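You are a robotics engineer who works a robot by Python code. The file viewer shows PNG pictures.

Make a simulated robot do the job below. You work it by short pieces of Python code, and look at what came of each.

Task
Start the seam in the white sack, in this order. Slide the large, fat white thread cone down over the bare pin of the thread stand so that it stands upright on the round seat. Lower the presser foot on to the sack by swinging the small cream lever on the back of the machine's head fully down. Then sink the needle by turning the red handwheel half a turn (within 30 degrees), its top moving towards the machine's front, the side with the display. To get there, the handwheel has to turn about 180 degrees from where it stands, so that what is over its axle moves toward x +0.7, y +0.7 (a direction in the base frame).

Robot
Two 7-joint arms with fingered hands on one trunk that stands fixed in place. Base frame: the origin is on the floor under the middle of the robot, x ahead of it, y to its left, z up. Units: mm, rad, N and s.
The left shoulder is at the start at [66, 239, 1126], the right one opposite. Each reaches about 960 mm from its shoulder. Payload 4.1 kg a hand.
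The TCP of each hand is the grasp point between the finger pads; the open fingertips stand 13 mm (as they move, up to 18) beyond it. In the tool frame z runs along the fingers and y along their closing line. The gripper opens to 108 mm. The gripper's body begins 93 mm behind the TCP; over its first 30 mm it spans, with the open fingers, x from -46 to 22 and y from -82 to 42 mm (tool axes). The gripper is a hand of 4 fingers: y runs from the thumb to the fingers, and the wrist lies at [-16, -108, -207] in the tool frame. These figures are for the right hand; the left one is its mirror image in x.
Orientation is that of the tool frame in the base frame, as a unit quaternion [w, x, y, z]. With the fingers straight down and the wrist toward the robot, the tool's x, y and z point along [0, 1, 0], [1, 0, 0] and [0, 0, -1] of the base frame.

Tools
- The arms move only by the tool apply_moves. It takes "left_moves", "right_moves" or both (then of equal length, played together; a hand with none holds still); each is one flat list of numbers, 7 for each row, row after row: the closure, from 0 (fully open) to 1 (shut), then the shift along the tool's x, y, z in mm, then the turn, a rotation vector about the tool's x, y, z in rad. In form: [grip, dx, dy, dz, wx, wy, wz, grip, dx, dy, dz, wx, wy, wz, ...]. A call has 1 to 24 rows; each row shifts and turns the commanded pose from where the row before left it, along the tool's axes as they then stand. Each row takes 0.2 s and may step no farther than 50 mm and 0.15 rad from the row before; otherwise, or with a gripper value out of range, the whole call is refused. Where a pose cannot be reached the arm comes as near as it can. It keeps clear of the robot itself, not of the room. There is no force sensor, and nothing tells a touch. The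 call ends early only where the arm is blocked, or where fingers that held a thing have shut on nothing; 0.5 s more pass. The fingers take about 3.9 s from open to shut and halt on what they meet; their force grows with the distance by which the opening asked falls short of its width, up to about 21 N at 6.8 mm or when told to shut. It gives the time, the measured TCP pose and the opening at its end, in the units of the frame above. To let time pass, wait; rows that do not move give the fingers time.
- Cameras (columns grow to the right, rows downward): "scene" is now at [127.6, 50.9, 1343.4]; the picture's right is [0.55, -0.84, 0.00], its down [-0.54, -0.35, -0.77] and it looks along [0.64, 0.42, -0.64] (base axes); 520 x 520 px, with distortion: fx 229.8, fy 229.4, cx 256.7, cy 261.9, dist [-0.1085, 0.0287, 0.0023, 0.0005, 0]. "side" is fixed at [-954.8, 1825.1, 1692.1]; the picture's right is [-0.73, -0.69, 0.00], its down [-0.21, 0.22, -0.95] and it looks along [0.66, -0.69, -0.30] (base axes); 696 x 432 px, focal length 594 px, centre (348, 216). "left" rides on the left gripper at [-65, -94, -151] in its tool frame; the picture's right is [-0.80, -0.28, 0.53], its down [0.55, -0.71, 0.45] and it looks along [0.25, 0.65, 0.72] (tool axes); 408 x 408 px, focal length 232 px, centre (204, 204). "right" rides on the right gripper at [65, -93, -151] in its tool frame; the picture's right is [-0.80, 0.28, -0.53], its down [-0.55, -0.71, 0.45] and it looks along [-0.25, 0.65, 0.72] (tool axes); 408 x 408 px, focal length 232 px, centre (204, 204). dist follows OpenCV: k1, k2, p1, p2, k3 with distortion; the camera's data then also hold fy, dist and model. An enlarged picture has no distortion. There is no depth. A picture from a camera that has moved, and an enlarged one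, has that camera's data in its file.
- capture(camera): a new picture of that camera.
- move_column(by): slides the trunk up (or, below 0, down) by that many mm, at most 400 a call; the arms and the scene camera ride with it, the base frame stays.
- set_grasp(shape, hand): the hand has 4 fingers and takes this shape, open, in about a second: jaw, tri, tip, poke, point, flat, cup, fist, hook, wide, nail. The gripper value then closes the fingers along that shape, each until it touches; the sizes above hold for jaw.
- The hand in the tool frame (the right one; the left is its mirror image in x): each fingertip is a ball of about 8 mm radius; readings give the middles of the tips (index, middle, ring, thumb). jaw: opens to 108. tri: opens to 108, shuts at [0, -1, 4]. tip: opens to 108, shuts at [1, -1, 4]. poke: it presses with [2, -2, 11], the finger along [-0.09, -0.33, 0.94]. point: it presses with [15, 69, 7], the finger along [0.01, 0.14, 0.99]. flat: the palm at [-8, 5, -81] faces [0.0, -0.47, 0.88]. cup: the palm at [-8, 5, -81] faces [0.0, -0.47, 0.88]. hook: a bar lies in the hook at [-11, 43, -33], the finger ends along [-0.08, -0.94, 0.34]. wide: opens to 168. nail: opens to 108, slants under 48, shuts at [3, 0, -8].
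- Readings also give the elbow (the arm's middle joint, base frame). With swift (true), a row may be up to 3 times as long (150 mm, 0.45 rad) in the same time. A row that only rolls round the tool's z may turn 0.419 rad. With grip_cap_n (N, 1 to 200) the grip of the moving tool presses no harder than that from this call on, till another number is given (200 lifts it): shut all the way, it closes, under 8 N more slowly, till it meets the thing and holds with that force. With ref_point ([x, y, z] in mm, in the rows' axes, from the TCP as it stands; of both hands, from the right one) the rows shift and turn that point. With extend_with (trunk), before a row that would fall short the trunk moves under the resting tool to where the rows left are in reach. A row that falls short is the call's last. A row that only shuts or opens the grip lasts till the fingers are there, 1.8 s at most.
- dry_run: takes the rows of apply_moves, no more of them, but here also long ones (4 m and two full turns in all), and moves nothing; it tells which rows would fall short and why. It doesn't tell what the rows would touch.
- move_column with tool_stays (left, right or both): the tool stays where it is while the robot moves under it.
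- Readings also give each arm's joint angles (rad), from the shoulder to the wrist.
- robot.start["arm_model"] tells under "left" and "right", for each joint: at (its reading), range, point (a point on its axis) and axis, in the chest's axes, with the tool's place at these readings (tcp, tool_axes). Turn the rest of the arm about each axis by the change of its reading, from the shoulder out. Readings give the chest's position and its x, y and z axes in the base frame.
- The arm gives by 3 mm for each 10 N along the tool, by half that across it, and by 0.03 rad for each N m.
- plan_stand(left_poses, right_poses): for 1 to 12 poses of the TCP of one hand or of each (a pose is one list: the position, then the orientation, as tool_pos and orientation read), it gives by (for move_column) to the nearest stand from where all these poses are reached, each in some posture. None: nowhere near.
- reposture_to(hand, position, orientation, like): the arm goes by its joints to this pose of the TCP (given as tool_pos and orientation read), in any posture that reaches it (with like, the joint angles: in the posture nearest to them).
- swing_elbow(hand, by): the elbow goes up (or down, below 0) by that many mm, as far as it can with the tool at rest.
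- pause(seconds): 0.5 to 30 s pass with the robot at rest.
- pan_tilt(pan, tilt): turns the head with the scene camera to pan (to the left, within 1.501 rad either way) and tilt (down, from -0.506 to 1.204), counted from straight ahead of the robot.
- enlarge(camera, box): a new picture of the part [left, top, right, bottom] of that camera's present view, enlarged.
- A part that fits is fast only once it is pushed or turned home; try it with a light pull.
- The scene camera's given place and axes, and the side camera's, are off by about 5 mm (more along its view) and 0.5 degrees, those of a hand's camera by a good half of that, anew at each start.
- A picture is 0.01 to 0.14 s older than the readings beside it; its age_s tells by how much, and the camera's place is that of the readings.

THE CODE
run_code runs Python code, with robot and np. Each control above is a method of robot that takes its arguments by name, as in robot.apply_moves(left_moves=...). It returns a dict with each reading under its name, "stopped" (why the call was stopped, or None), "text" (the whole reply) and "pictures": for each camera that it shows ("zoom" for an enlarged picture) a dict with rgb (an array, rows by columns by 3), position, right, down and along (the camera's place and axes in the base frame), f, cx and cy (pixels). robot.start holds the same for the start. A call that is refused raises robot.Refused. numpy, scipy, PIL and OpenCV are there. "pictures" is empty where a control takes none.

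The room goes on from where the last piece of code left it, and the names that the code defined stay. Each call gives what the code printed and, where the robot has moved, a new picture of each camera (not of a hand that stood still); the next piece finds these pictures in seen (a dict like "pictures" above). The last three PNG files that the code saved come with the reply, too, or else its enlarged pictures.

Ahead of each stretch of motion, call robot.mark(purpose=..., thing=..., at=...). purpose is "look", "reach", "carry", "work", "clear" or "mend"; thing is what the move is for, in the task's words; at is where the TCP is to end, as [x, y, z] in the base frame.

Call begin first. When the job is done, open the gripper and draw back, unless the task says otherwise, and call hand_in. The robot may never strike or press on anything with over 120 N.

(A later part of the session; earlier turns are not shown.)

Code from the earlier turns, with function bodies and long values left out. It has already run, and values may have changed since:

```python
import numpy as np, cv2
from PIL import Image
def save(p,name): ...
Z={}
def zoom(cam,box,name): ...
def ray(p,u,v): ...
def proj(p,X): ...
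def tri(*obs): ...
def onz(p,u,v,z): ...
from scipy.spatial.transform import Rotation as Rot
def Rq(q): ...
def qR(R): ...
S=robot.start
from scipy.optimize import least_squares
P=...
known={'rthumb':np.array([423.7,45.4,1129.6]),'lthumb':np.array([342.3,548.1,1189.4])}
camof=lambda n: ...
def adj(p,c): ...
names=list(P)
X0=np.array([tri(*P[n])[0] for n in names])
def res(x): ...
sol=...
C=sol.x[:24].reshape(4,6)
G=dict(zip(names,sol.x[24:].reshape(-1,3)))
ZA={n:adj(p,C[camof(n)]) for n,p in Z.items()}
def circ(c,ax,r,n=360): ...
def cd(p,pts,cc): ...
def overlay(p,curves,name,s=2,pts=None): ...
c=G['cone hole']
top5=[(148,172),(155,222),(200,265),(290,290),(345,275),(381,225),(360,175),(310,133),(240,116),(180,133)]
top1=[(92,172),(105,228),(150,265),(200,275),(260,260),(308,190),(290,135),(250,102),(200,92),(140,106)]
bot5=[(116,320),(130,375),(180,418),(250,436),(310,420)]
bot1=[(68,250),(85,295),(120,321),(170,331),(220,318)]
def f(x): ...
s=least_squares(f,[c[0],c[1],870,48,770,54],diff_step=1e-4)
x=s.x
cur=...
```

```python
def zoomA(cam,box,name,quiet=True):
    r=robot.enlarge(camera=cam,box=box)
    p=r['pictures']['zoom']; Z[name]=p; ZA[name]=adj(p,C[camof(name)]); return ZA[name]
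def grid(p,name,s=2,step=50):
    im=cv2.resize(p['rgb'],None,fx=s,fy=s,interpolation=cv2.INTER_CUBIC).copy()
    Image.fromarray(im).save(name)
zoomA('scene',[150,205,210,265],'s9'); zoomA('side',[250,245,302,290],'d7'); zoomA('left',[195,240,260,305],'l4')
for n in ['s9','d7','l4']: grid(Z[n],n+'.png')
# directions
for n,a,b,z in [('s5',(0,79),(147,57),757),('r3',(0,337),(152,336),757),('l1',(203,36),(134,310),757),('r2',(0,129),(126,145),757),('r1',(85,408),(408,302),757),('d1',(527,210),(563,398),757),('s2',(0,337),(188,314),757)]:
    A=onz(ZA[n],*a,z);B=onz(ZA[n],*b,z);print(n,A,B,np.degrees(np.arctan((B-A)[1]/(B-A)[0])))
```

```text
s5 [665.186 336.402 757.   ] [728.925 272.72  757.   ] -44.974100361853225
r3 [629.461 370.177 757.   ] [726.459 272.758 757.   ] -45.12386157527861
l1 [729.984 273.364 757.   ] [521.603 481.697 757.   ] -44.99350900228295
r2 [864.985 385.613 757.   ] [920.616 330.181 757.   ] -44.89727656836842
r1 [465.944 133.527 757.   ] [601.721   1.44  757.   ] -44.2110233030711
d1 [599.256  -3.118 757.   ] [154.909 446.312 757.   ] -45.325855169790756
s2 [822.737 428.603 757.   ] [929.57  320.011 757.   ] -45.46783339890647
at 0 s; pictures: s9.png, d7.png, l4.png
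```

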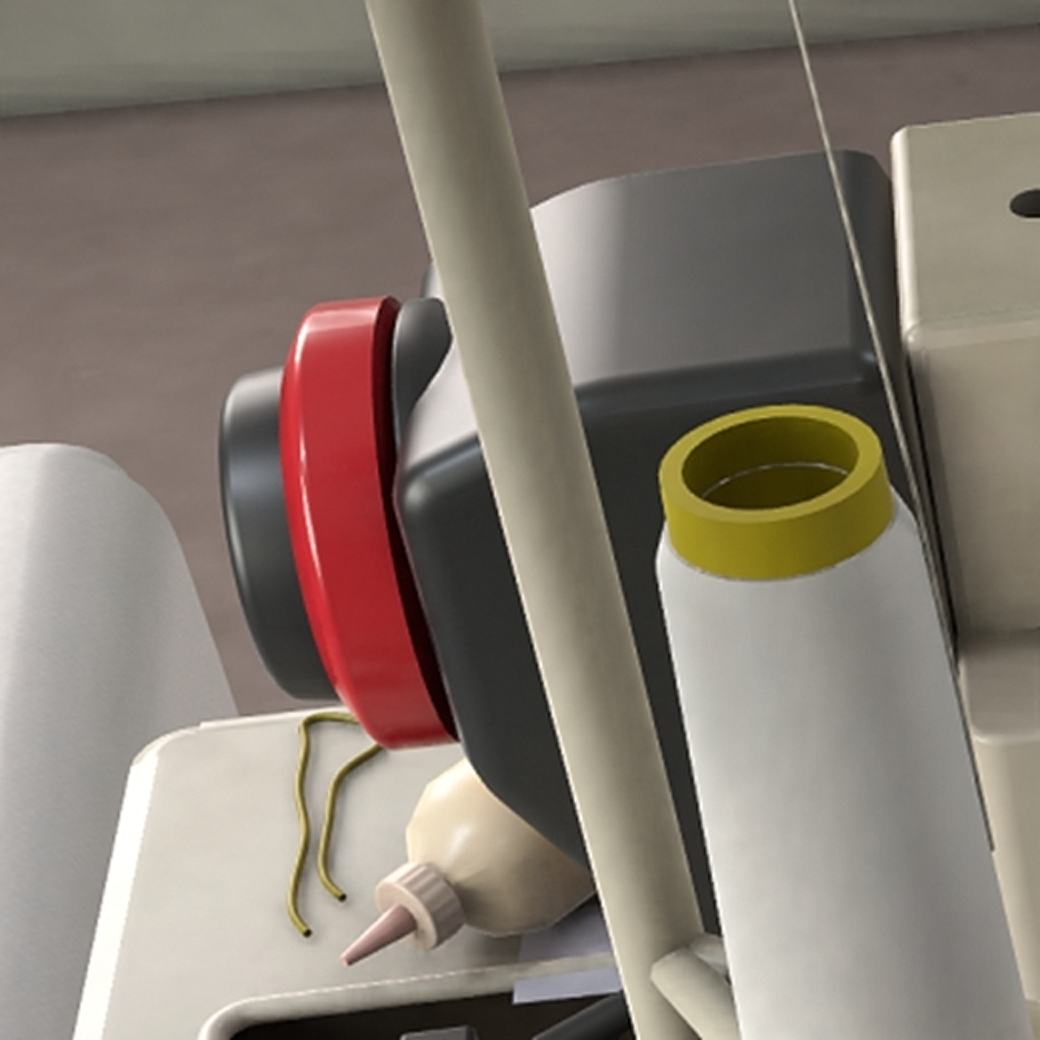

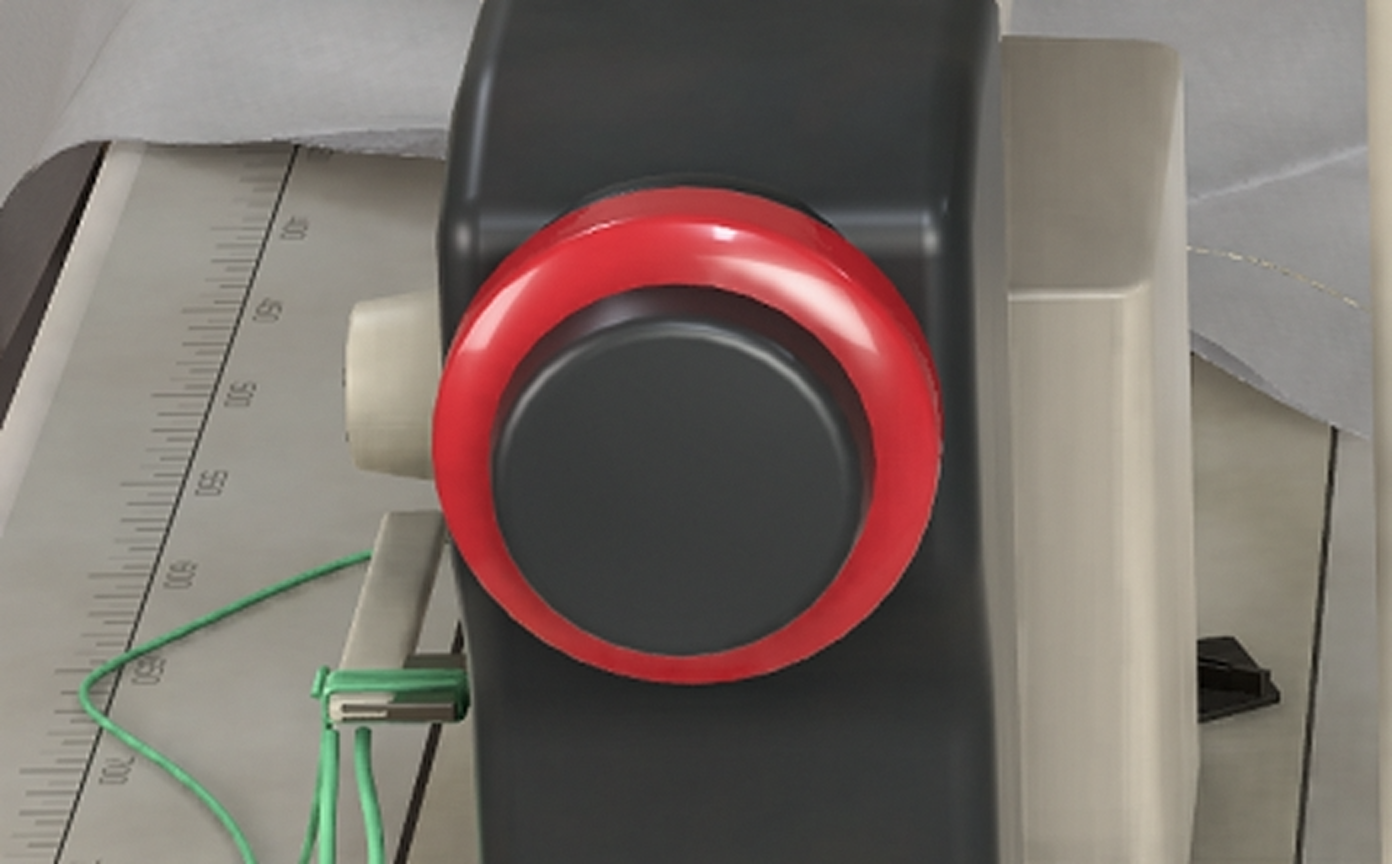

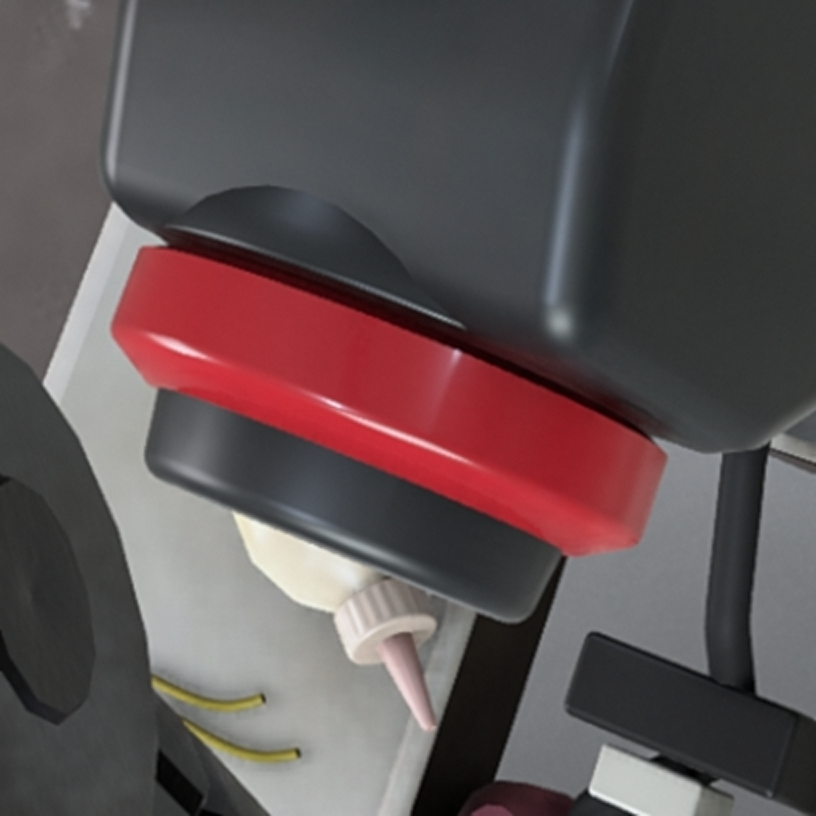

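```python
U=np.array([1,-1,0])/2**.5; F=np.array([1,1,0])/2**.5; W=np.array([0,0,1.])
def M(u,f,z): return u*U+f*F+z*W
def m(X): X=np.array(X); return np.stack([X@U,X@F,X@W],-1)
h=lambda L:[(a/2,b/2) for a,b in L]
inner={'s9':h([(385,298),(373,400),(382,520),(410,650),(445,735)]),'l4':h([(142,248),(300,283),(450,345),(600,415),(667,457)]),'d7':h([(690,186),(600,202),(800,212),(900,305)])}
outer={'s9':h([(312,310),(296,410),(308,540),(335,660),(385,748)]),'l4':h([(112,325),(180,348),(335,403),(460,462),(638,542)]),'d7':h([(432,450),(685,685),(940,450),(500,610),(860,622),(640,220)])}
hub0={'l4':h([(160,390),(300,440),(450,500),(560,553)]),'d7':h([(680,284),(876,470),(560,325),(810,330)]),'s9':h([(279,420),(292,540),(318,650)])}
hub1={'l4':h([(146,462),(525,617)]),'d7':h([(492,475),(680,656),(550,608),(810,610)]),'s9':h([(240,378),(300,697)])}
def wc(x): return [circ(M(x[2],x[0],x[1]),U,x[6],3000),circ(M(x[3],x[0],x[1]),U,x[6],3000),circ(M(x[4],x[0],x[1]),U,x[7],3000),circ(M(x[5],x[0],x[1]),U,x[7]-.5,3000)]
def f(x):
    r=[]
    for cc,D in zip(wc(x),[inner,outer,hub0,hub1]):
        for n,pts in D.items(): r+=cd(ZA[n],pts,cc)
    return r
c0=m(tri((ZA['s9'],170,260),(ZA['l4'],195,197),(ZA['d7'],343,218))[0]); print(c0)
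s=least_squares(f,[c0[1],c0[2],c0[0]+7,c0[0]-7,c0[0]-14,c0[0]-25,42,32],diff_step=3e-4); print(s.x,np.round(s.fun,1)); WX=s.x
for n in ['s9','l4','d7']: overlay(ZA[n],wc(s.x),'o'+n+'.png')
for n in G: print(n,m(G[n]).round(1))
```

```text
[-91.146 803.91  928.3  ]
[ 805.145  925.489  -79.669  -93.588  -99.181 -110.364   44.398   33.251] [0.1 0.9 1.1 1.4 1.4 1.  2.8 0.7 1.1 0.8 0.2 0.8 0.2 3.1 2.3 0.8 0.6 1.1 1.5 2.7 0.2 1.4 2.4 0.9 0.1 1.2 1.3 2.  0.3 1.2 2.4 0.8 0.2 0.1 1.  2.1 0.2
 1.8 0.1 0.9 0.2 0.1 0.1 1.7 1.9 1.4 0.5 1.9 0.7]
pin top [ 110.1  586.6 1021.3]
pin base [110.2 586.5 921.3]
cone hole [291.8 501.  879.1]
yellow top [  10.3  588.9 1062.4]
lever tip [422.9 711.6 894.1]
knob [ 423.9  790.6 1017.3]
blue [347.9 767.5 999.8]
screw [288.9 752.1 760.8]
pole base [-34.9 678.6 768.4]
vertex [ 351.4  750.3 1379.3]
end [  84.1  378.6 1379.3]
pole top [ -34.8  678.5 1398.9]
hole1 [ 48.5 809.  980. ]
hole2 [419.4 820.6 986.9]
dome [ 259.9  793.9 1002.2]
rthumb [ 267.4  331.1 1129.7]
lthumb [-145.7  629.5 1189.3]
at 0 s; pictures: os9.png, ol4.png, od7.png
```

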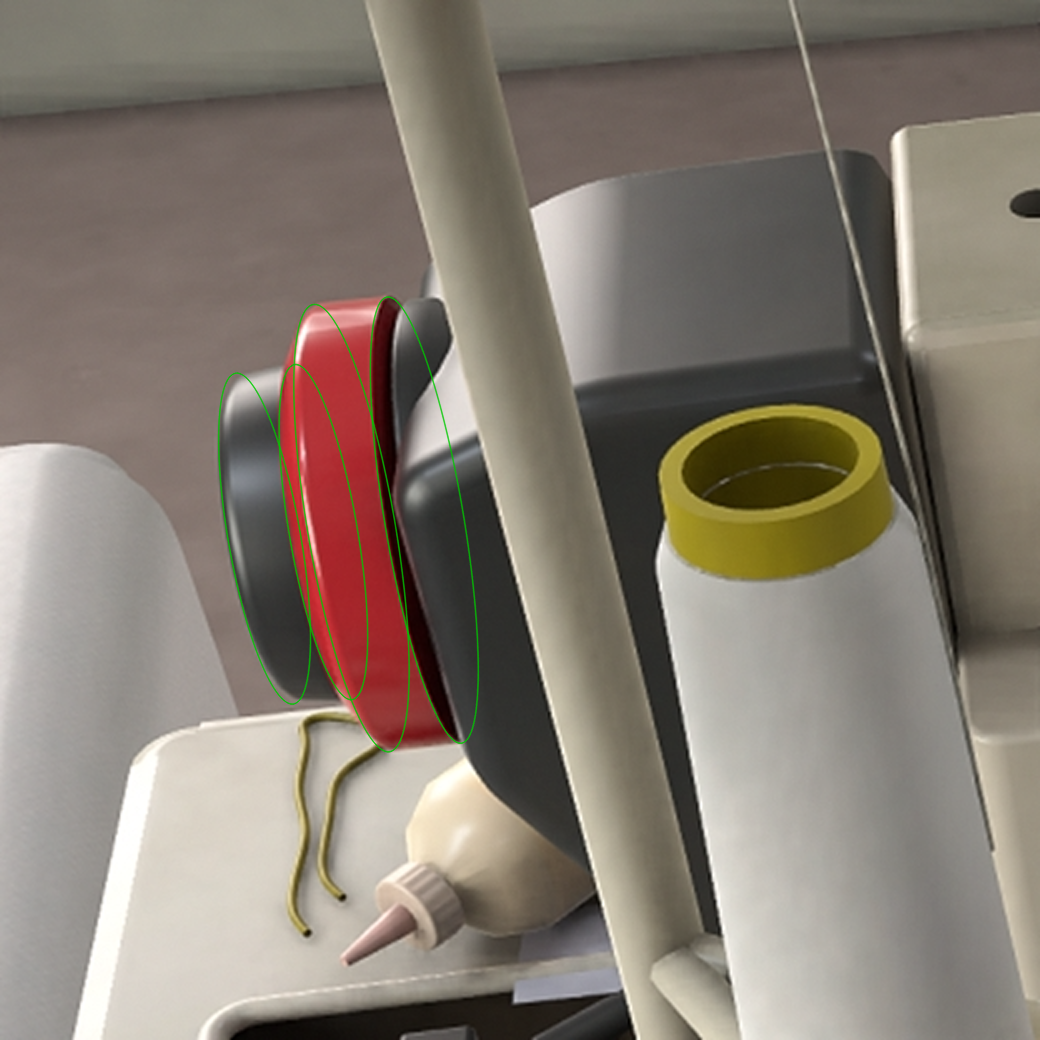

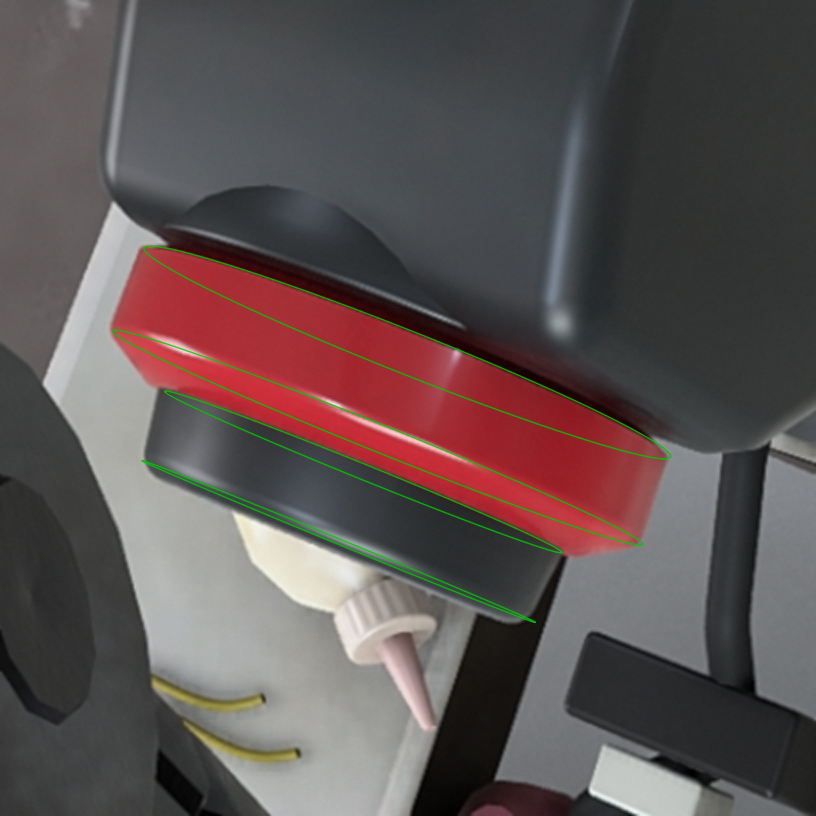

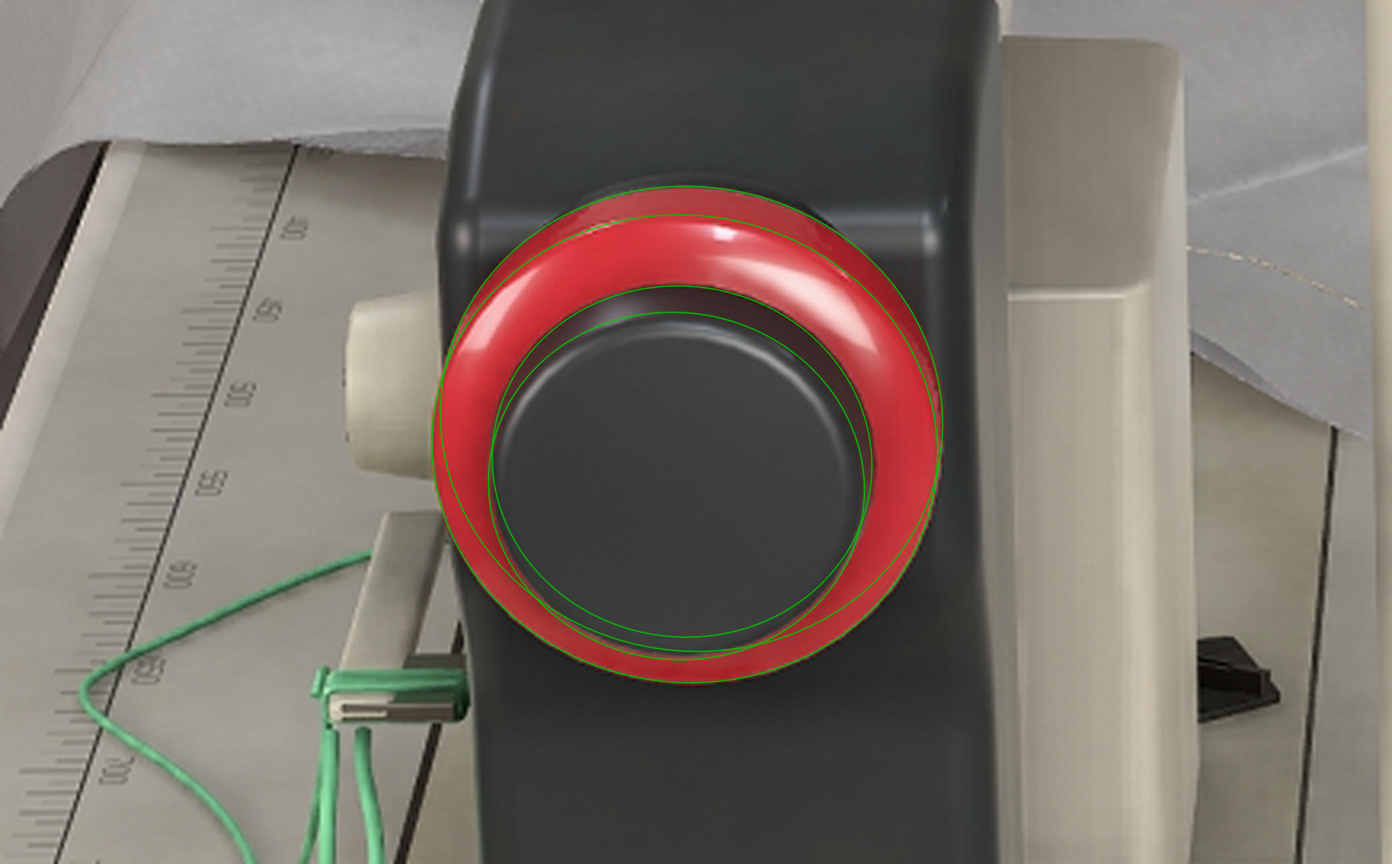

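```python
AM=robot.start['arm_model']
last=dict(robot.start)
def fk(hand,q,chest=None,axes=None):
    a=AM[hand]; chest=np.array(last['chest position'] if chest is None else chest,float); A=np.array(last['chest axes'] if axes is None else axes).T
    R=np.eye(3);t=np.zeros(3);pts=[];axs=[]
    for i in range(7):
        p=np.array(a['point'][i]);ax=np.array(a['axis'][i]);ax=ax/np.linalg.norm(ax)
        pts.append(R@p+t);axs.append(R@ax)
        Ri=Rot.from_rotvec(ax*(q[i]-a['at'][i])).as_matrix()
        t=t+R@(p-Ri@p);R=R@Ri
    T=R@np.array(a['tcp'])+t; RT=R@np.array(a['tool_axes']).T
    return A@T+chest,A@RT,np.array(pts)@A.T+chest,np.array(axs)@A.T
for hnd in ['left','right']:
    T,R,pts,axs=fk(hnd,S[hnd+'_joint angles']);print(T,S[hnd+'_tool_pos']);print(pts); print((pts[4:]-T)@R, axs[4:]@R)
def Rside(head,pitch=0):
    h=np.radians(head);p=np.radians(pitch)
    z=np.array([np.cos(h)*np.cos(p),np.sin(h)*np.cos(p),-np.sin(p)]); y=np.array([np.sin(h),-np.cos(h),0]); return np.c_[np.cross(y,z),y,z]
def rows_from(p0,R0,poses,grips):
    out=[];p=np.array(p0,float);R=R0
    if np.isscalar(grips): grips=[grips]*len(poses)
    for (p1,R1),g in zip(poses,grips):
        out.append([g,*(R.T@(p1-p)),*Rot.from_matrix(R.T@R1).as_rotvec()]);p=np.array(p1,float);R=R1
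    return np.array(out)
def cur(hand): return np.array(last[hand+'_tool_pos'],float),Rq(last[hand+'_orientation'])
from scipy.spatial.transform import Slerp
def lin(p0,R0,p1,R1,n):
    sl=Slerp([0,1],Rot.from_matrix([R0,R1])); return [(p0+(p1-p0)*t,sl(t).as_matrix()) for t in np.linspace(0,1,n+1)[1:]]
p0,R0=cur('right'); Rg=Rside(90); pg=np.array([561,148+7,845.])
poses=lin(p0,R0,pg-Rg[:,2]*100,Rg,18)+lin(pg-Rg[:,2]*100,Rg,pg,Rg,4)
r=robot.dry_run(right_moves=rows_from(p0,R0,poses,0).ravel().tolist()); print(r)
```

```text
[ 398.963  538.705 1194.329] [403.2, 541.3, 1191.0]
[[  69.002  165.702 1126.047]
 [  65.001  239.203 1126.398]
 [  58.774  353.903 1126.531]
 [  64.475  622.588 1150.918]
 [ 134.791  601.403 1233.19 ]
 [ 290.398  554.445 1401.139]
 [ 323.565  554.569 1357.338]]
[[  62.703 -264.139  -39.145]
 [  16.216 -108.23  -206.956]
 [  16.242  -75.135 -163.098]] [[ 0.463 -0.585  0.665]
 [-0.882 -0.376  0.283]
 [ 0.    -0.602 -0.799]]
[ 480.851   48.55  1133.135] [484.6, 52.8, 1131.1]
[[  69.    -165.6   1126.076]
 [  89.085 -230.338 1154.757]
 [ 187.825 -258.975 1206.024]
 [ 423.298 -295.412 1332.682]
 [ 442.34  -189.88  1358.075]
 [ 372.481   32.476 1340.032]
 [ 405.6     32.408 1296.094]]
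[[-238.328  -37.914 -225.155]
 [ -16.123 -108.24  -206.966]
 [ -16.161  -75.141 -163.011]] [[ 0.992 -0.082 -0.094]
 [-0.009 -0.799  0.602]
 [ 0.     0.602  0.799]]
{'stopped': None, 'text': 'every row is in reach\nright fingertips at the last pose, as now bent (base frame): [[622.0, 156.0, 855.0], [623.0, 156.0, 836.0], [624.0, 152.0, 818.0], [500.0, 154.0, 839.0]]', 'every row is in reach': '', 'right fingertips at the last pose, as now bent (base frame)': [[622.0, 156.0, 855.0], [623.0, 156.0, 836.0], [624.0, 152.0, 818.0], [500.0, 154.0, 839.0]], 'pictures': {}}
at 0 s; pictures: scene, side
```

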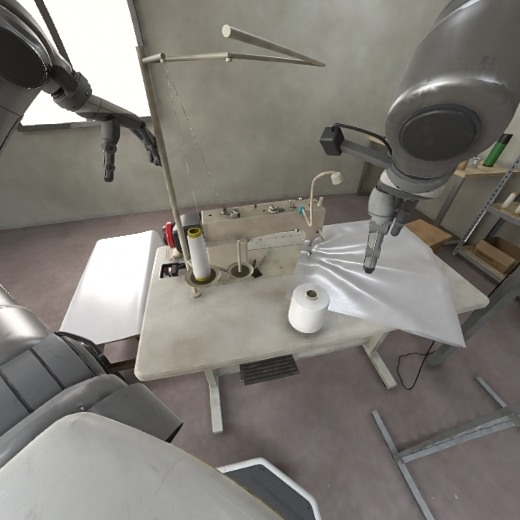

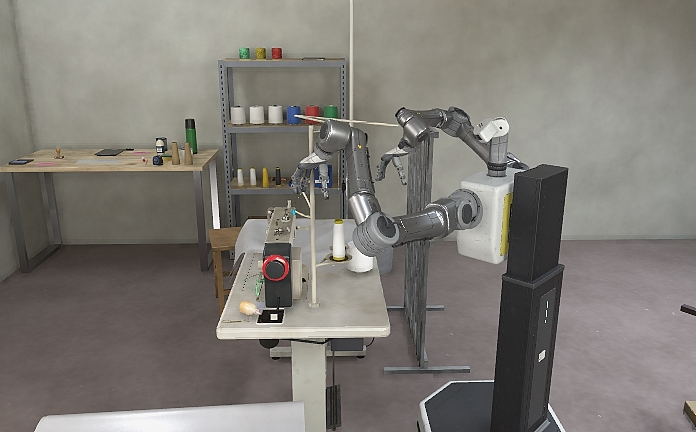

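```python
def ik(hand,q,p,R,it=40,off=None):
    q=np.array(q,float); rg=np.array(AM[hand]['range'])
    off=np.array([4,3.5,-2.5]) if off is None else off
    for _ in range(it):
        T,RT,pts,axs=fk(hand,q); e=np.r_[(p-off-T)/300,Rot.from_matrix(R@RT.T).as_rotvec()]
        if np.linalg.norm(e)<1e-4: break
        J=np.r_[np.cross(axs,T-pts).T/300,axs.T]
        w=np.clip(np.minimum(q-rg[:,0],rg[:,1]-q)/0.4,0.02,1)
        dq=w*(J.T@np.linalg.solve((J*w)@J.T+1e-4*np.eye(6),e)); dq*=min(1,.2/np.abs(dq).max()); q=np.clip(q+dq,rg[:,0]+.02,rg[:,1]-.02)
    return q,np.linalg.norm(e)
def dseg(X,a,b):
    ab=b-a;t=np.clip((X-a)@ab/(ab@ab),0,1);return np.linalg.norm(X-a-t[:,None]*ab,axis=1)
def dbox(X,lo,hi):
    Y=m(X);d=np.maximum(np.array(lo)-Y,Y-np.array(hi));return np.linalg.norm(np.maximum(d,0),axis=1)+np.minimum(d.max(1),0)
lampb=tri((ZA['s2'],231,212),(ZA['r2'],179,112),(ZA['l3'],308,128))[0]; lamph=tri((ZA['s1'],484,24),(ZA['r3'],353,73))[0]; lampt=tri((ZA['s1'],424,34),(ZA['r3'],264,46))[0]
print('lamp',m(lampb),m(lampt),m(lamph))
CAPS={'pole':(M(-35,678.5,757),M(-35,678.5,1399),10),'rod1':(M(-35,678.5,1379),M(10,588,1379),8),'rod2':(M(-35,678.5,1379),M(110,587,1379),8),'rod3':(M(110,587,1379),M(351,750,1379),7),'rod4':(M(351,750,1379),M(84,378.6,1379),7),
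'yellow':(M(10,588,921),M(10,588,1045),25),'pin':(M(110,586.5,921),M(110,586.5,1021),5),'lamp1':(G['blue'],lampb,6),'lamp2':(lampb,lampt,6),'lamp3':(lampt,lamph,20),
'thread':(M(10,588,1370),M(90,800,1000),1),'thread2':(M(10,588,1370),M(10,588,1060),1),'rack':(np.array([605,-420,0.]),np.array([605,-420,1350.]),30),'cone':(np.array([561,148,790.]),np.array([561,148,850.]),55)}
BOX={'table':([-207,423,710],[975,990,757]),'machine':([-76,760,757],[140,850,985]),'arm':([140,760,860],[450,850,1000]),'cover':([0,725,757],[140,760,905]),'seats':([-42,536,910],[162,640,932]),'oil':([-130,835,757],[-50,915,805])}
def obst(X,r,skip=()):
    o={}
    for k,(a,b,rr) in CAPS.items():
        if k not in skip: o[k]=(dseg(X,a,b)-rr-r)
    for k,(lo,hi) in BOX.items():
        if k not in skip: o[k]=(dbox(X,lo,hi)-r)
    return o
def seg(a,b,r0,r1,n): return [(*(np.array(a)+(np.array(b)-np.array(a))*t),r0+(r1-r0)*t) for t in np.linspace(0,1,n)]
def handpts(hand,half=62):
    L=seg([-16,-108,-207],[-16,-75,-163],62,48,3)+seg([-14,-60,-143],[-12,15,-95],38,32,4)+seg([-7,-55,-100],[-7,-half,2],22,10,6)
    for x in (12,-10,-32): L+=seg([x,28,-85],[x,half,-30],13,13,4)+seg([x,half,-30],[x,half,4],13,9,3)
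    L+=[(65,-93,-151,25)]
    L=np.array(L)
    if hand=='left': L[:,0]*=-1
    return L
def armpts(hand,q):
    T,RT,pts,axs=fk(hand,q)
    return np.array(seg(pts[2],pts[3],60,72,6)+seg(pts[3],pts[4],72,58,3)+seg(pts[4],pts[5],58,62,7))
def check(hand,poses,q=None,half=62,skip=(),verbose=True,hp=None):
    q=np.array(last[hand+'_joint angles'] if q is None else q); H=handpts(hand,half) if hp is None else hp
    for i,(p,R) in enumerate(poses):
        q,e=ik(hand,q,p,R); A=armpts(hand,q)
        oh=obst(H[:,:3]@R.T+p,H[:,3],skip); oa=obst(A[:,:3],A[:,3],skip)
        kh=min(oh,key=lambda k:oh[k].min());ka=min(oa,key=lambda k:oa[k].min())
        if verbose: print(i,p.round(0),'q',q.round(2),'e%.3f'%e,'elb',fk(hand,q)[2][3].round(0),'hand',kh,round(oh[kh].min()),'arm',ka,round(oa[ka].min()))
    return q
def bez(P,t):
    P=[np.array(x,float) for x in P]
    while len(P)>1: P=[a+(b-a)*t for a,b in zip(P,P[1:])]
    return P[0]
def ease(n,a=.25):
    t=np.linspace(0,1,2001); v=np.minimum(1,np.minimum(t/a,(1-t)/a))+.08; s=np.cumsum(v); s=(s-s[0])/(s[-1]-s[0]); return np.interp(np.linspace(0,1,n+1)[1:],t,s)
def curve(P,R0,R1,n,rend=1.,rstart=0.,a=.25):
    tt=np.linspace(0,1,400); X=np.array([bez(P,t) for t in tt]); s=np.r_[0,np.cumsum(np.linalg.norm(np.diff(X,axis=0),axis=1))]; s/=s[-1]
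    sl=Slerp([0,1],Rot.from_matrix([R0,R1]))
    return [(bez(P,np.interp(e,s,tt)),sl(np.clip((e-rstart)/(rend-rstart),0,1)).as_matrix()) for e in ease(n,a)]
def lim(rows): return np.linalg.norm(rows[:,1:4],axis=1).max().round(1),np.linalg.norm(rows[:,4:],axis=1).max().round(3)
p0,R0=cur('right'); Rg=Rside(90); pg=np.array([561,148.4+6,843.])
poses=curve([p0,[520,20,1000],[561,-10,843],pg],R0,Rg,19,rend=.78)
rows=rows_from(p0,R0,poses,0.1);print(lim(rows))
q=check('right',poses,half=85)
pp=np.array([492.6,336.9+6,843+(1021+20-757)])
poses2=curve([pg,pg+[0,0,200],pg+[0,20,300],pp+[20,-60,10],pp],Rg,Rg,14)+lin(pp,Rg,pp-[0,0,120],Rg,4)
q=check('right',poses2,q,skip=('cone',))
print(robot.dry_run(right_moves=rows_from(p0,R0,poses[1::2]+[poses[-1]]+poses2[1::2],0).ravel().tolist())['text'])
```

```text
lamp [352.917 692.894 973.   ] [ 350.725  716.299 1106.3  ] [ 425.466  721.461 1110.1  ]
(np.float64(26.0), np.float64(0.138))
0 [ 486.   52. 1127.] q [ 1.94  0.69 -1.15  1.86 -1.71  1.68 -1.55] e0.000 elb [ 425. -301. 1328.] hand rod4 112 arm rack 114
1 [ 488.   50. 1118.] q [ 1.91  0.71 -1.14  1.9  -1.73  1.64 -1.52] e0.000 elb [ 427. -313. 1317.] hand rod4 124 arm rack 105
2 [ 492.   46. 1104.] q [ 1.85  0.75 -1.13  1.95 -1.77  1.58 -1.48] e0.000 elb [ 430. -333. 1300.] hand rod4 142 arm rack 94
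3 [ 497.   42. 1086.] q [ 1.77  0.8  -1.11  2.01 -1.83  1.49 -1.43] e0.000 elb [ 430. -358. 1277.] hand rod4 169 arm rack 83
4 [ 503.   37. 1062.] q [ 1.66  0.86 -1.09  2.09 -1.91  1.38 -1.36] e0.000 elb [ 428. -390. 1245.] hand cone 172 arm rack 78
5 [ 510.   33. 1038.] q [ 1.54  0.91 -1.08  2.15 -2.01  1.25 -1.3 ] e0.000 elb [ 420. -420. 1209.] hand cone 155 arm rack 83
6 [ 516.   29. 1013.] q [ 1.41  0.96 -1.06  2.19 -2.13  1.11 -1.25] e0.000 elb [ 409. -447. 1171.] hand cone 137 arm rack 85
7 [523.  27. 988.] q [ 1.27  0.98 -1.05  2.21 -2.25  0.96 -1.19] e0.000 elb [ 394. -469. 1132.] hand cone 121 arm rack 89
8 [530.  27. 963.] q [ 1.13  0.99 -1.03  2.2  -2.39  0.81 -1.13] e0.000 elb [ 378. -484. 1090.] hand cone 105 arm rack 94
9 [536.  30. 938.] q [ 0.98  0.97 -1.    2.17 -2.53  0.66 -1.07] e0.000 elb [ 360. -491. 1045.] hand cone 90 arm rack 103
10 [543.  36. 913.] q [ 0.84  0.92 -0.96  2.11 -2.66  0.51 -1.03] e0.000 elb [ 340. -489.  996.] hand cone 77 arm rack 116
11 [549.  46. 891.] q [ 0.7   0.83 -0.91  2.02 -2.76  0.36 -1.02] e0.000 elb [ 318. -476.  943.] hand cone 63 arm rack 131
12 [554.  63. 871.] q [ 0.58  0.72 -0.85  1.91 -2.81  0.21 -1.04] e0.000 elb [ 297. -451.  893.] hand cone 50 arm rack 148
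13 [557.  84. 857.] q [ 0.53  0.62 -0.83  1.82 -2.82  0.11 -1.08] e0.000 elb [ 287. -423.  863.] hand cone 37 arm table 154
14 [560. 107. 848.] q [ 0.54  0.55 -0.84  1.77 -2.83  0.12 -1.12] e0.000 elb [ 291. -400.  852.] hand cone 27 arm table 134
15 [561. 126. 845.] q [ 0.54  0.5  -0.84  1.74 -2.83  0.13 -1.15] e0.000 elb [ 293. -382.  844.] hand cone 22 arm table 120
16 [561. 140. 843.] q [ 0.54  0.46 -0.84  1.72 -2.83  0.13 -1.17] e0.000 elb [ 295. -369.  838.] hand cone 16 arm table 109
17 [561. 150. 843.] q [ 0.54  0.44 -0.84  1.7  -2.83  0.14 -1.18] e0.000 elb [ 296. -360.  835.] hand cone 7 arm table 103
18 [561. 154. 843.] q [ 0.54  0.43 -0.84  1.7  -2.84  0.14 -1.19] e0.000 elb [ 296. -355.  834.] hand cone 3 arm table 100
0 [561. 154. 851.] q [ 0.55  0.43 -0.83  1.71 -2.83  0.16 -1.18] e0.000 elb [ 298. -357.  836.] hand table 47 arm table 104
1 [561. 155. 870.] q [ 0.57  0.44 -0.82  1.76 -2.83  0.21 -1.16] e0.000 elb [ 304. -359.  841.] hand table 66 arm table 114
2 [561. 155. 898.] q [ 0.6   0.45 -0.8   1.81 -2.83  0.28 -1.13] e0.000 elb [ 315. -362.  851.] hand table 95 arm table 131
3 [561. 157. 936.] q [ 0.65  0.47 -0.78  1.88 -2.82  0.38 -1.09] e0.000 elb [ 331. -363.  865.] hand seats 96 arm table 157
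4 [560. 161. 975.] q [ 0.71  0.48 -0.76  1.94 -2.8   0.47 -1.04] e0.000 elb [ 350. -362.  884.] hand seats 98 arm rack 151
5 [ 558.  167. 1014.] q [ 0.78  0.48 -0.74  1.98 -2.79  0.56 -0.99] e0.000 elb [ 370. -356.  904.] hand seats 111 arm rack 138
6 [ 554.  178. 1051.] q [ 0.86  0.46 -0.73  2.01 -2.77  0.65 -0.96] e0.000 elb [ 389. -344.  924.] hand lamp2 127 arm rack 127
7 [ 548.  196. 1085.] q [ 0.93  0.42 -0.7   2.02 -2.76  0.74 -0.94] e0.000 elb [ 407. -322.  940.] hand lamp3 127 arm rack 119
8 [ 538.  223. 1111.] q [ 0.98  0.34 -0.69  2.01 -2.77  0.83 -0.94] e0.000 elb [ 419. -288.  949.] hand pin 126 arm rack 126
9 [ 525.  256. 1126.] q [ 1.01  0.23 -0.68  1.98 -2.82  0.9  -0.95] e0.000 elb [ 423. -247.  949.] hand pin 114 arm rack 149
10 [ 512.  291. 1131.] q [ 0.85 -0.04 -0.53  1.93 -2.84  0.97 -1.29] e0.001 elb [ 371. -162.  887.] hand pin 105 arm seats 215
11 [ 501.  318. 1130.] q [ 0.63 -0.38 -0.39  1.88 -2.84  1.   -1.74] e0.048 elb [277. -63. 849.] hand thread2 79 arm table 190
12 [ 495.  335. 1128.] q [ 0.65 -0.38 -0.42  1.86 -2.84  0.98 -1.69] e0.090 elb [280. -61. 852.] hand thread2 61 arm table 188
13 [ 493.  343. 1127.] q [ 0.65 -0.38 -0.44  1.85 -2.84  0.97 -1.67] e0.108 elb [281. -60. 854.] hand thread2 53 arm table 187
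14 [ 493.  343. 1097.] q [ 0.56 -0.38 -0.46  1.83 -2.84  0.9  -1.74] e0.075 elb [257. -65. 835.] hand yellow 43 arm seats 172
15 [ 493.  343. 1067.] q [ 0.47 -0.38 -0.48  1.81 -2.84  0.83 -1.82] e0.042 elb [235. -69. 821.] hand yellow 31 arm seats 151
16 [ 493.  343. 1037.] q [ 0.4  -0.38 -0.51  1.77 -2.84  0.76 -1.89] e0.013 elb [216. -72. 810.] hand yellow 29 arm seats 135
17 [ 493.  343. 1007.] q [ 0.35 -0.36 -0.53  1.74 -2.82  0.68 -1.93] e0.000 elb [203. -79. 802.] hand yellow 29 arm seats 122
right hand would fall short: row 16, 17, 18, 19 (row 16: the arm would meet the robot's body; short by 11.0 mm and 0.0 rad; another posture of the arm reaches the last pose; with extend_with the robot looks for a place from which the rows are in reach)
right fingertips at the last pose, as now bent (base frame): [[553.0, 344.0, 1017.0], [554.0, 344.0, 998.0], [554.0, 340.0, 980.0], [431.0, 342.0, 1001.0]]
at 0 s; pictures: scene, side
```

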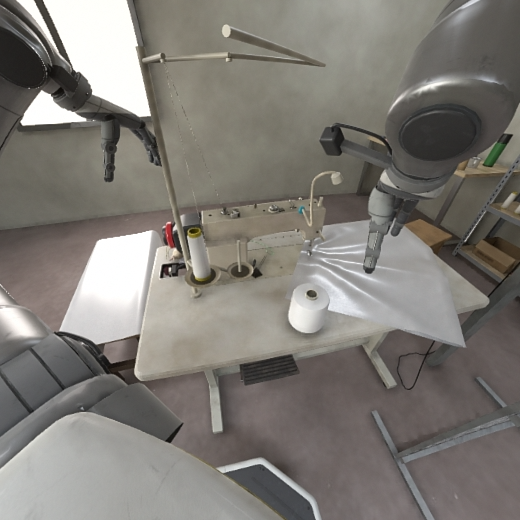

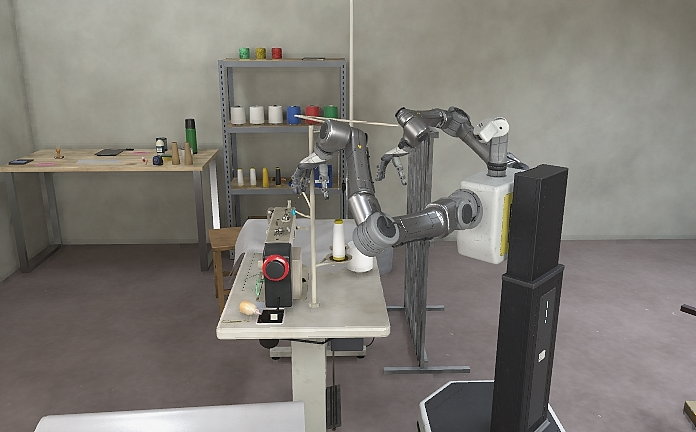

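```python
cone=np.array([561,148.4,0.]); pin=np.array([492.6,336.9,0.])
def plan_cone(h1,h2,pitch=0):
    Rg=Rside(h1,pitch); Rp=Rside(h2,pitch)
    pg=cone+[0,0,843]+Rg[:,2]*6
    a=curve([p0,p0+[50,-30,-130],pg-Rg[:,2]*165,pg],R0,Rg,19,rend=.78)
    pp=pin+[0,0,843+284]+Rp[:,2]*6
    b=curve([pg,pg+[0,0,200],pg+[0,20,300],pp+[20,-60,10],pp],Rg,Rp,14)+lin(pp,Rp,pp-[0,0,120],Rp,4)
    return a,b
for h1,h2 in [(100,105),(105,115),(110,120),(115,125)]:
    a,b=plan_cone(h1,h2)
    print(h1,h2,robot.dry_run(right_moves=rows_from(p0,R0,a[1::2]+[a[-1]]+b[1::2],0).ravel().tolist())['text'])
a,b=plan_cone(105,115)
q=check('right',a,half=85); q=check('right',b,q,skip=('cone',))
```

```text
100 105 every row is in reach
right fingertips at the last pose, as now bent (base frame): [[549.0, 360.0, 1017.0], [550.0, 360.0, 998.0], [551.0, 356.0, 980.0], [431.0, 326.0, 1000.0]]
105 115 every row is in reach
right fingertips at the last pose, as now bent (base frame): [[543.0, 369.0, 1017.0], [544.0, 370.0, 998.0], [546.0, 366.0, 980.0], [433.0, 316.0, 1000.0]]
110 120 every row is in reach
right fingertips at the last pose, as now bent (base frame): [[540.0, 373.0, 1017.0], [541.0, 374.0, 998.0], [543.0, 370.0, 980.0], [435.0, 311.0, 1000.0]]
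115 125 every row is in reach
right fingertips at the last pose, as now bent (base frame): [[537.0, 377.0, 1016.0], [537.0, 378.0, 997.0], [540.0, 375.0, 979.0], [438.0, 306.0, 1000.0]]
0 [ 486.   52. 1127.] q [ 1.94  0.69 -1.15  1.86 -1.71  1.68 -1.56] e0.000 elb [ 425. -301. 1327.] hand rod4 112 arm rack 114
1 [ 490.   50. 1118.] q [ 1.9   0.71 -1.14  1.89 -1.73  1.64 -1.54] e0.000 elb [ 428. -314. 1315.] hand rod4 124 arm rack 104
2 [ 495.   47. 1105.] q [ 1.84  0.75 -1.12  1.93 -1.76  1.57 -1.52] e0.000 elb [ 430. -335. 1297.] hand rod4 143 arm rack 92
3 [ 502.   43. 1087.] q [ 1.75  0.8  -1.1   1.98 -1.8   1.47 -1.5 ] e0.000 elb [ 431. -362. 1271.] hand rod4 169 arm rack 81
4 [ 511.   39. 1064.] q [ 1.63  0.86 -1.08  2.02 -1.85  1.33 -1.49] e0.000 elb [ 428. -395. 1236.] hand cone 169 arm rack 77
5 [ 520.   35. 1040.] q [ 1.5   0.92 -1.05  2.05 -1.91  1.18 -1.49] e0.000 elb [ 419. -426. 1197.] hand cone 150 arm rack 76
6 [ 529.   32. 1015.] q [ 1.36  0.96 -1.03  2.06 -1.96  1.01 -1.51] e0.000 elb [ 407. -452. 1158.] hand cone 132 arm rack 74
7 [539.  30. 991.] q [ 1.23  0.98 -1.02  2.04 -1.99  0.82 -1.54] e0.000 elb [ 392. -471. 1119.] hand cone 115 arm rack 71
8 [547.  30. 966.] q [ 1.11  0.98 -1.03  1.99 -1.98  0.63 -1.61] e0.000 elb [ 377. -483. 1082.] hand cone 99 arm rack 74
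9 [556.  32. 941.] q [ 1.01  0.96 -1.07  1.91 -1.9   0.41 -1.75] e0.000 elb [ 366. -487. 1050.] hand cone 85 arm rack 77
10 [563.  37. 917.] q [ 0.97  0.94 -1.23  1.8  -1.46  0.12 -2.21] e0.000 elb [ 361. -483. 1027.] hand cone 72 arm rack 76
11 [569.  48. 894.] q [ 0.64  0.72 -0.91  1.69 -1.2   0.28 -2.71] e0.000 elb [ 312. -448.  905.] hand cone 60 arm rack 112
12 [573.  63. 873.] q [ 0.46  0.49 -0.7   1.57 -1.13  0.45 -2.97] e0.000 elb [ 269. -386.  829.] hand cone 48 arm rack 150
13 [573.  84. 858.] q [ 0.31  0.15 -0.34  1.45 -1.44  0.78 -2.98] e0.000 elb [ 220. -276.  773.] hand cone 36 arm table 121
14 [570. 107. 849.] q [ 0.29  0.02 -0.24  1.42 -1.57  0.87 -2.98] e0.020 elb [ 208. -231.  767.] hand cone 27 arm table 104
15 [566. 126. 845.] q [ 0.29  0.   -0.28  1.4  -1.57  0.83 -2.98] e0.032 elb [ 208. -224.  767.] hand cone 22 arm table 93
16 [563. 141. 843.] q [ 0.29 -0.01 -0.31  1.39 -1.57  0.8  -2.98] e0.036 elb [ 208. -219.  767.] hand cone 16 arm table 85
17 [561. 150. 843.] q [ 0.29 -0.01 -0.33  1.39 -1.57  0.77 -2.98] e0.036 elb [ 209. -217.  767.] hand cone 7 arm table 81
18 [559. 154. 843.] q [ 0.3  -0.02 -0.34  1.39 -1.57  0.76 -2.98] e0.035 elb [ 209. -215.  768.] hand cone 3 arm table 79
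0 [559. 154. 851.] q [ 0.31 -0.   -0.35  1.41 -1.57  0.76 -2.98] e0.003 elb [ 213. -220.  769.] hand table 46 arm table 83
1 [559. 154. 870.] q [ 0.33  0.01 -0.36  1.44 -1.6   0.76 -2.91] e0.000 elb [ 221. -224.  772.] hand table 64 arm table 93
2 [559. 155. 898.] q [ 0.36  0.03 -0.36  1.49 -1.65  0.77 -2.8 ] e0.000 elb [ 235. -230.  778.] hand table 92 arm table 112
3 [559. 157. 936.] q [ 0.42  0.06 -0.35  1.55 -1.7   0.78 -2.67] e0.000 elb [ 255. -236.  787.] hand seats 114 arm table 139
4 [558. 160. 975.] q [ 0.48  0.07 -0.35  1.6  -1.75  0.8  -2.53] e0.000 elb [ 278. -239.  800.] hand seats 117 arm table 167
5 [ 556.  167. 1014.] q [ 0.55  0.08 -0.34  1.64 -1.8   0.83 -2.41] e0.000 elb [ 301. -238.  815.] hand lamp1 120 arm table 189
6 [ 553.  178. 1051.] q [ 0.63  0.08 -0.33  1.66 -1.85  0.85 -2.29] e0.000 elb [ 324. -233.  832.] hand lamp2 124 arm table 204
7 [ 546.  196. 1085.] q [ 0.7   0.06 -0.33  1.67 -1.9   0.87 -2.19] e0.000 elb [ 345. -220.  851.] hand lamp3 123 arm table 210
8 [ 536.  223. 1111.] q [ 0.77  0.03 -0.34  1.67 -1.96  0.88 -2.1 ] e0.000 elb [ 360. -201.  867.] hand lamp3 122 arm table 208
9 [ 523.  256. 1126.] q [ 0.82 -0.02 -0.37  1.65 -2.02  0.87 -2.05] e0.000 elb [ 367. -177.  879.] hand pin 111 arm table 200
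10 [ 509.  291. 1131.] q [ 0.85 -0.08 -0.4   1.61 -2.07  0.85 -2.02] e0.000 elb [ 368. -153.  887.] hand pin 94 arm table 192
11 [ 499.  318. 1130.] q [ 0.87 -0.12 -0.42  1.58 -2.1   0.82 -2.02] e0.000 elb [ 366. -135.  892.] hand pin 85 arm table 186
12 [ 493.  335. 1128.] q [ 0.88 -0.15 -0.44  1.55 -2.11  0.8  -2.02] e0.000 elb [ 364. -124.  894.] hand pin 82 arm table 182
13 [ 490.  342. 1127.] q [ 0.88 -0.16 -0.45  1.54 -2.12  0.79 -2.02] e0.000 elb [ 364. -120.  896.] hand thread2 80 arm seats 179
14 [ 490.  342. 1097.] q [ 0.82 -0.15 -0.49  1.52 -2.08  0.75 -2.09] e0.000 elb [ 351. -126.  879.] hand pin 60 arm seats 158
15 [ 490.  342. 1067.] q [ 0.77 -0.15 -0.52  1.5  -2.04  0.71 -2.17] e0.000 elb [ 339. -132.  865.] hand pin 48 arm seats 139
16 [ 490.  342. 1037.] q [ 0.72 -0.14 -0.56  1.47 -1.99  0.66 -2.26] e0.000 elb [ 327. -137.  852.] hand pin 45 arm seats 122
17 [ 490.  342. 1007.] q [ 0.67 -0.14 -0.59  1.43 -1.92  0.62 -2.37] e0.000 elb [ 314. -141.  840.] hand seats 30 arm seats 109
at 0 s; pictures: scene, side
```

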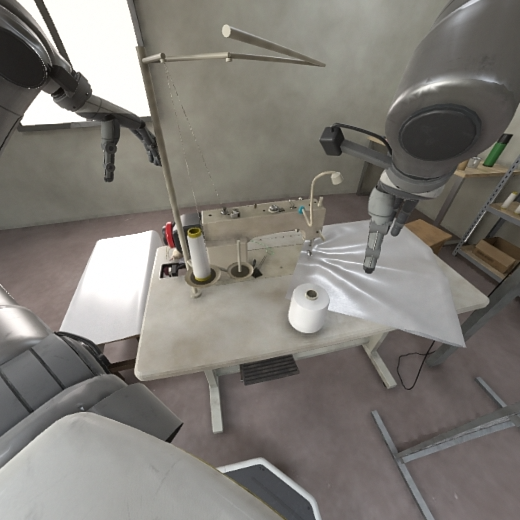

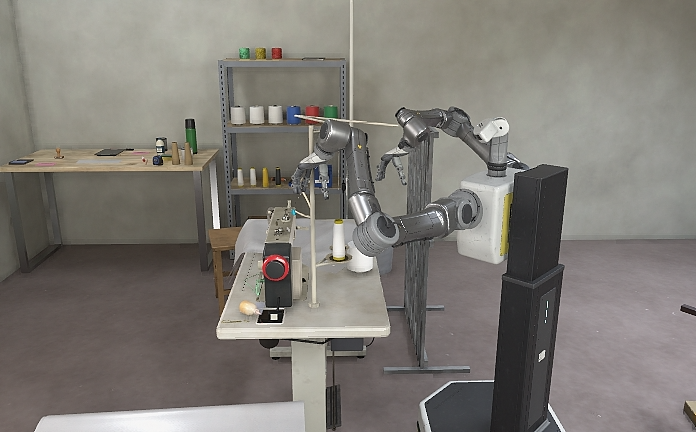

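```python
def upd(r,show=('right',)):
    for k,v in r.items():
        if k not in('pictures','text'): last[k]=v
    print('t',r.get('time'),'stopped',r['stopped'])
    for hnd in show:
        print(hnd,{k[len(hnd)+1:]:v for k,v in r.items() if k.startswith(hnd+'_')})
    print('chest',r.get('chest position'))
    return r
a,b=plan_cone(100,112)
t1=robot.dry_run(right_moves=rows_from(p0,R0,a,0).ravel().tolist())['text']; t2=robot.dry_run(right_moves=rows_from(p0,R0,a[1::2]+[a[-1]]+b[1::2],0).ravel().tolist())['text']
rows=rows_from(p0,R0,a,0.0); print(t1,t2,lim(rows))
if t1.startswith('every') and t2.startswith('every'):
    robot.mark(purpose='reach',thing='large white thread cone',at=a[-1][0].round(0).tolist())
    upd(robot.set_grasp(shape='wide',hand='right'))
    p0,R0=cur('right')
    rows=rows_from(p0,R0,a,0.0)
    r=upd(robot.apply_moves(right_moves=rows.ravel().tolist()),('right','left')); print(r['text'][:300]); print(a[-1][0],qR(a[-1][1]))
```

```text
every row is in reach
right fingertips at the last pose, as now bent (base frame): [[619.0, 166.0, 853.0], [620.0, 166.0, 834.0], [621.0, 162.0, 816.0], [500.0, 143.0, 836.0]] every row is in reach
right fingertips at the last pose, as now bent (base frame): [[545.0, 366.0, 1017.0], [546.0, 367.0, 998.0], [548.0, 363.0, 980.0], [433.0, 319.0, 1000.0]] (np.float64(26.1), np.float64(0.139))
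t 0.9 stopped None
right {'tool_pos': [484.1, 52.9, 1131.3], 'orientation': [0.0, 0.707, 0.707, -0.001], 'opening': 165.2, 'shape': 'wide', 'fingertips': [[8.9, 89.8, -18.5], [-9.9, 90.1, -17.1], [-27.9, 87.9, -19.6], [-10.0, -89.1, -15.5]], 'joint angles': [1.962, 0.677, -1.159, 1.848, -1.705, 1.696, -1.562], 'elbow': [423.4, -297.9, 1331.0]}
chest [2.2, 2.5, 1125.8]
t 5.8 stopped None
right {'tool_pos': [559.5, 151.9, 843.9], 'orientation': [0.542, -0.456, -0.541, -0.453], 'opening': 167.3, 'shape': 'wide', 'fingertips': [[8.7, 90.8, -19.5], [-9.8, 91.9, -19.4], [-27.1, 91.8, -22.8], [-10.0, -89.1, -15.5]], 'joint angles': [0.848, 0.553, -1.244, 1.501, -2.128, -0.23, -1.581], 'elbow': [373.0, -374.0, 919.7]}
left {'tool_pos': [402.7, 541.4, 1190.8], 'orientation': [0.0, 0.707, 0.707, -0.002], 'opening': 107.5, 'shape': 'jaw', 'fingertips': [[-9.2, 61.2, 4.4], [9.5, 62.4, 3.8], [28.8, 61.8, -0.7], [6.8, -60.9, 1.7]], 'joint angles': [-0.182, 1.566, 1.047, 2.087, 1.714, -1.752, 0.49], 'elbow': [64.2, 622.7, 1151.0]}
chest [2.3, 2.1, 1125.8]
time: 5.8
left_tool_pos: [402.7, 541.4, 1190.8]
left_orientation: [0.0, 0.707, 0.707, -0.002]
left_opening: 107.5
left_shape: jaw
left_fingertips: [[-9.2, 61.2, 4.4], [9.5, 62.4, 3.8], [28.8, 61.8, -0.7], [6.8, -60.9, 1.7]]
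left_joint angles: [-0.182, 1.566, 1.047, 2.087, 1.714, -1.752, 0.49]
left_e
[559.958 154.309 843.   ] [np.float64(-0.541675220419702), np.float64(0.4545194776720437), np.float64(0.541675220419702), np.float64(0.4545194776720437)]
at 6 s; pictures: scene, right, side
```

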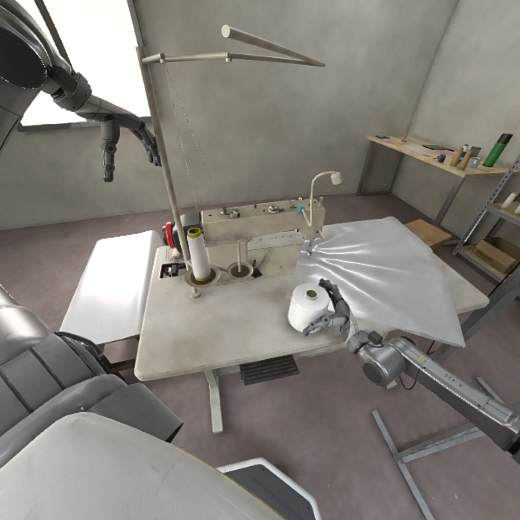

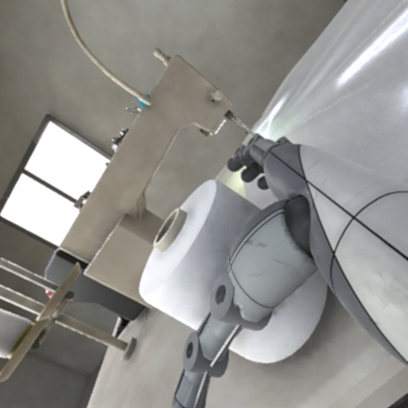

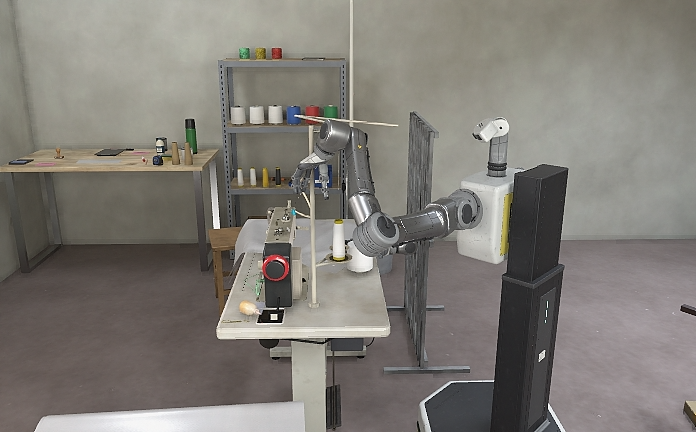

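```python
Rstart={'right':Rq(S['right_orientation']),'left':Rq(S['left_orientation'])}
def fix(cam,p):
    i={'scene':0,'side':1,'right':2,'left':3}[cam]; c=C[i].copy()
    p0_=S['pictures'][cam]; A0=np.c_[p0_['right'],p0_['down'],p0_['along']]; A1=np.c_[p['right'],p['down'],p['along']]; Q=A1@A0.T
    return adj(p,np.r_[Q@c[:3],Q@c[3:]])
def zoomA(cam,box,name):
    p=robot.enlarge(camera=cam,box=box)['pictures']['zoom']; Z[name]=p; ZA[name]=fix(cam,p); return ZA[name]
def conecur(c,ax=W):
    c=np.array(c,float); ax=np.array(ax)
    return [circ(c+ax*111,ax,49.3),circ(c+ax*13,ax,54),circ(c+ax*121,ax,17),circ(c+ax*121,ax,14)]
overlay(zoomA('scene',[275,262,365,352],'s10'),conecur([561.2,148.5,757]),'o1.png',pts=np.array(last['right_fingertips'])@cur('right')[1].T+cur('right')[0])
overlay(zoomA('right',[120,160,340,380],'r5'),conecur([561.2,148.5,757]),'o2.png')
overlay(zoomA('right',[185,70,265,150],'r6'),[],'o3.png',pts=[G['lever tip']])
```

```text
at 6 s; pictures: o1.png, o2.png, o3.png
```

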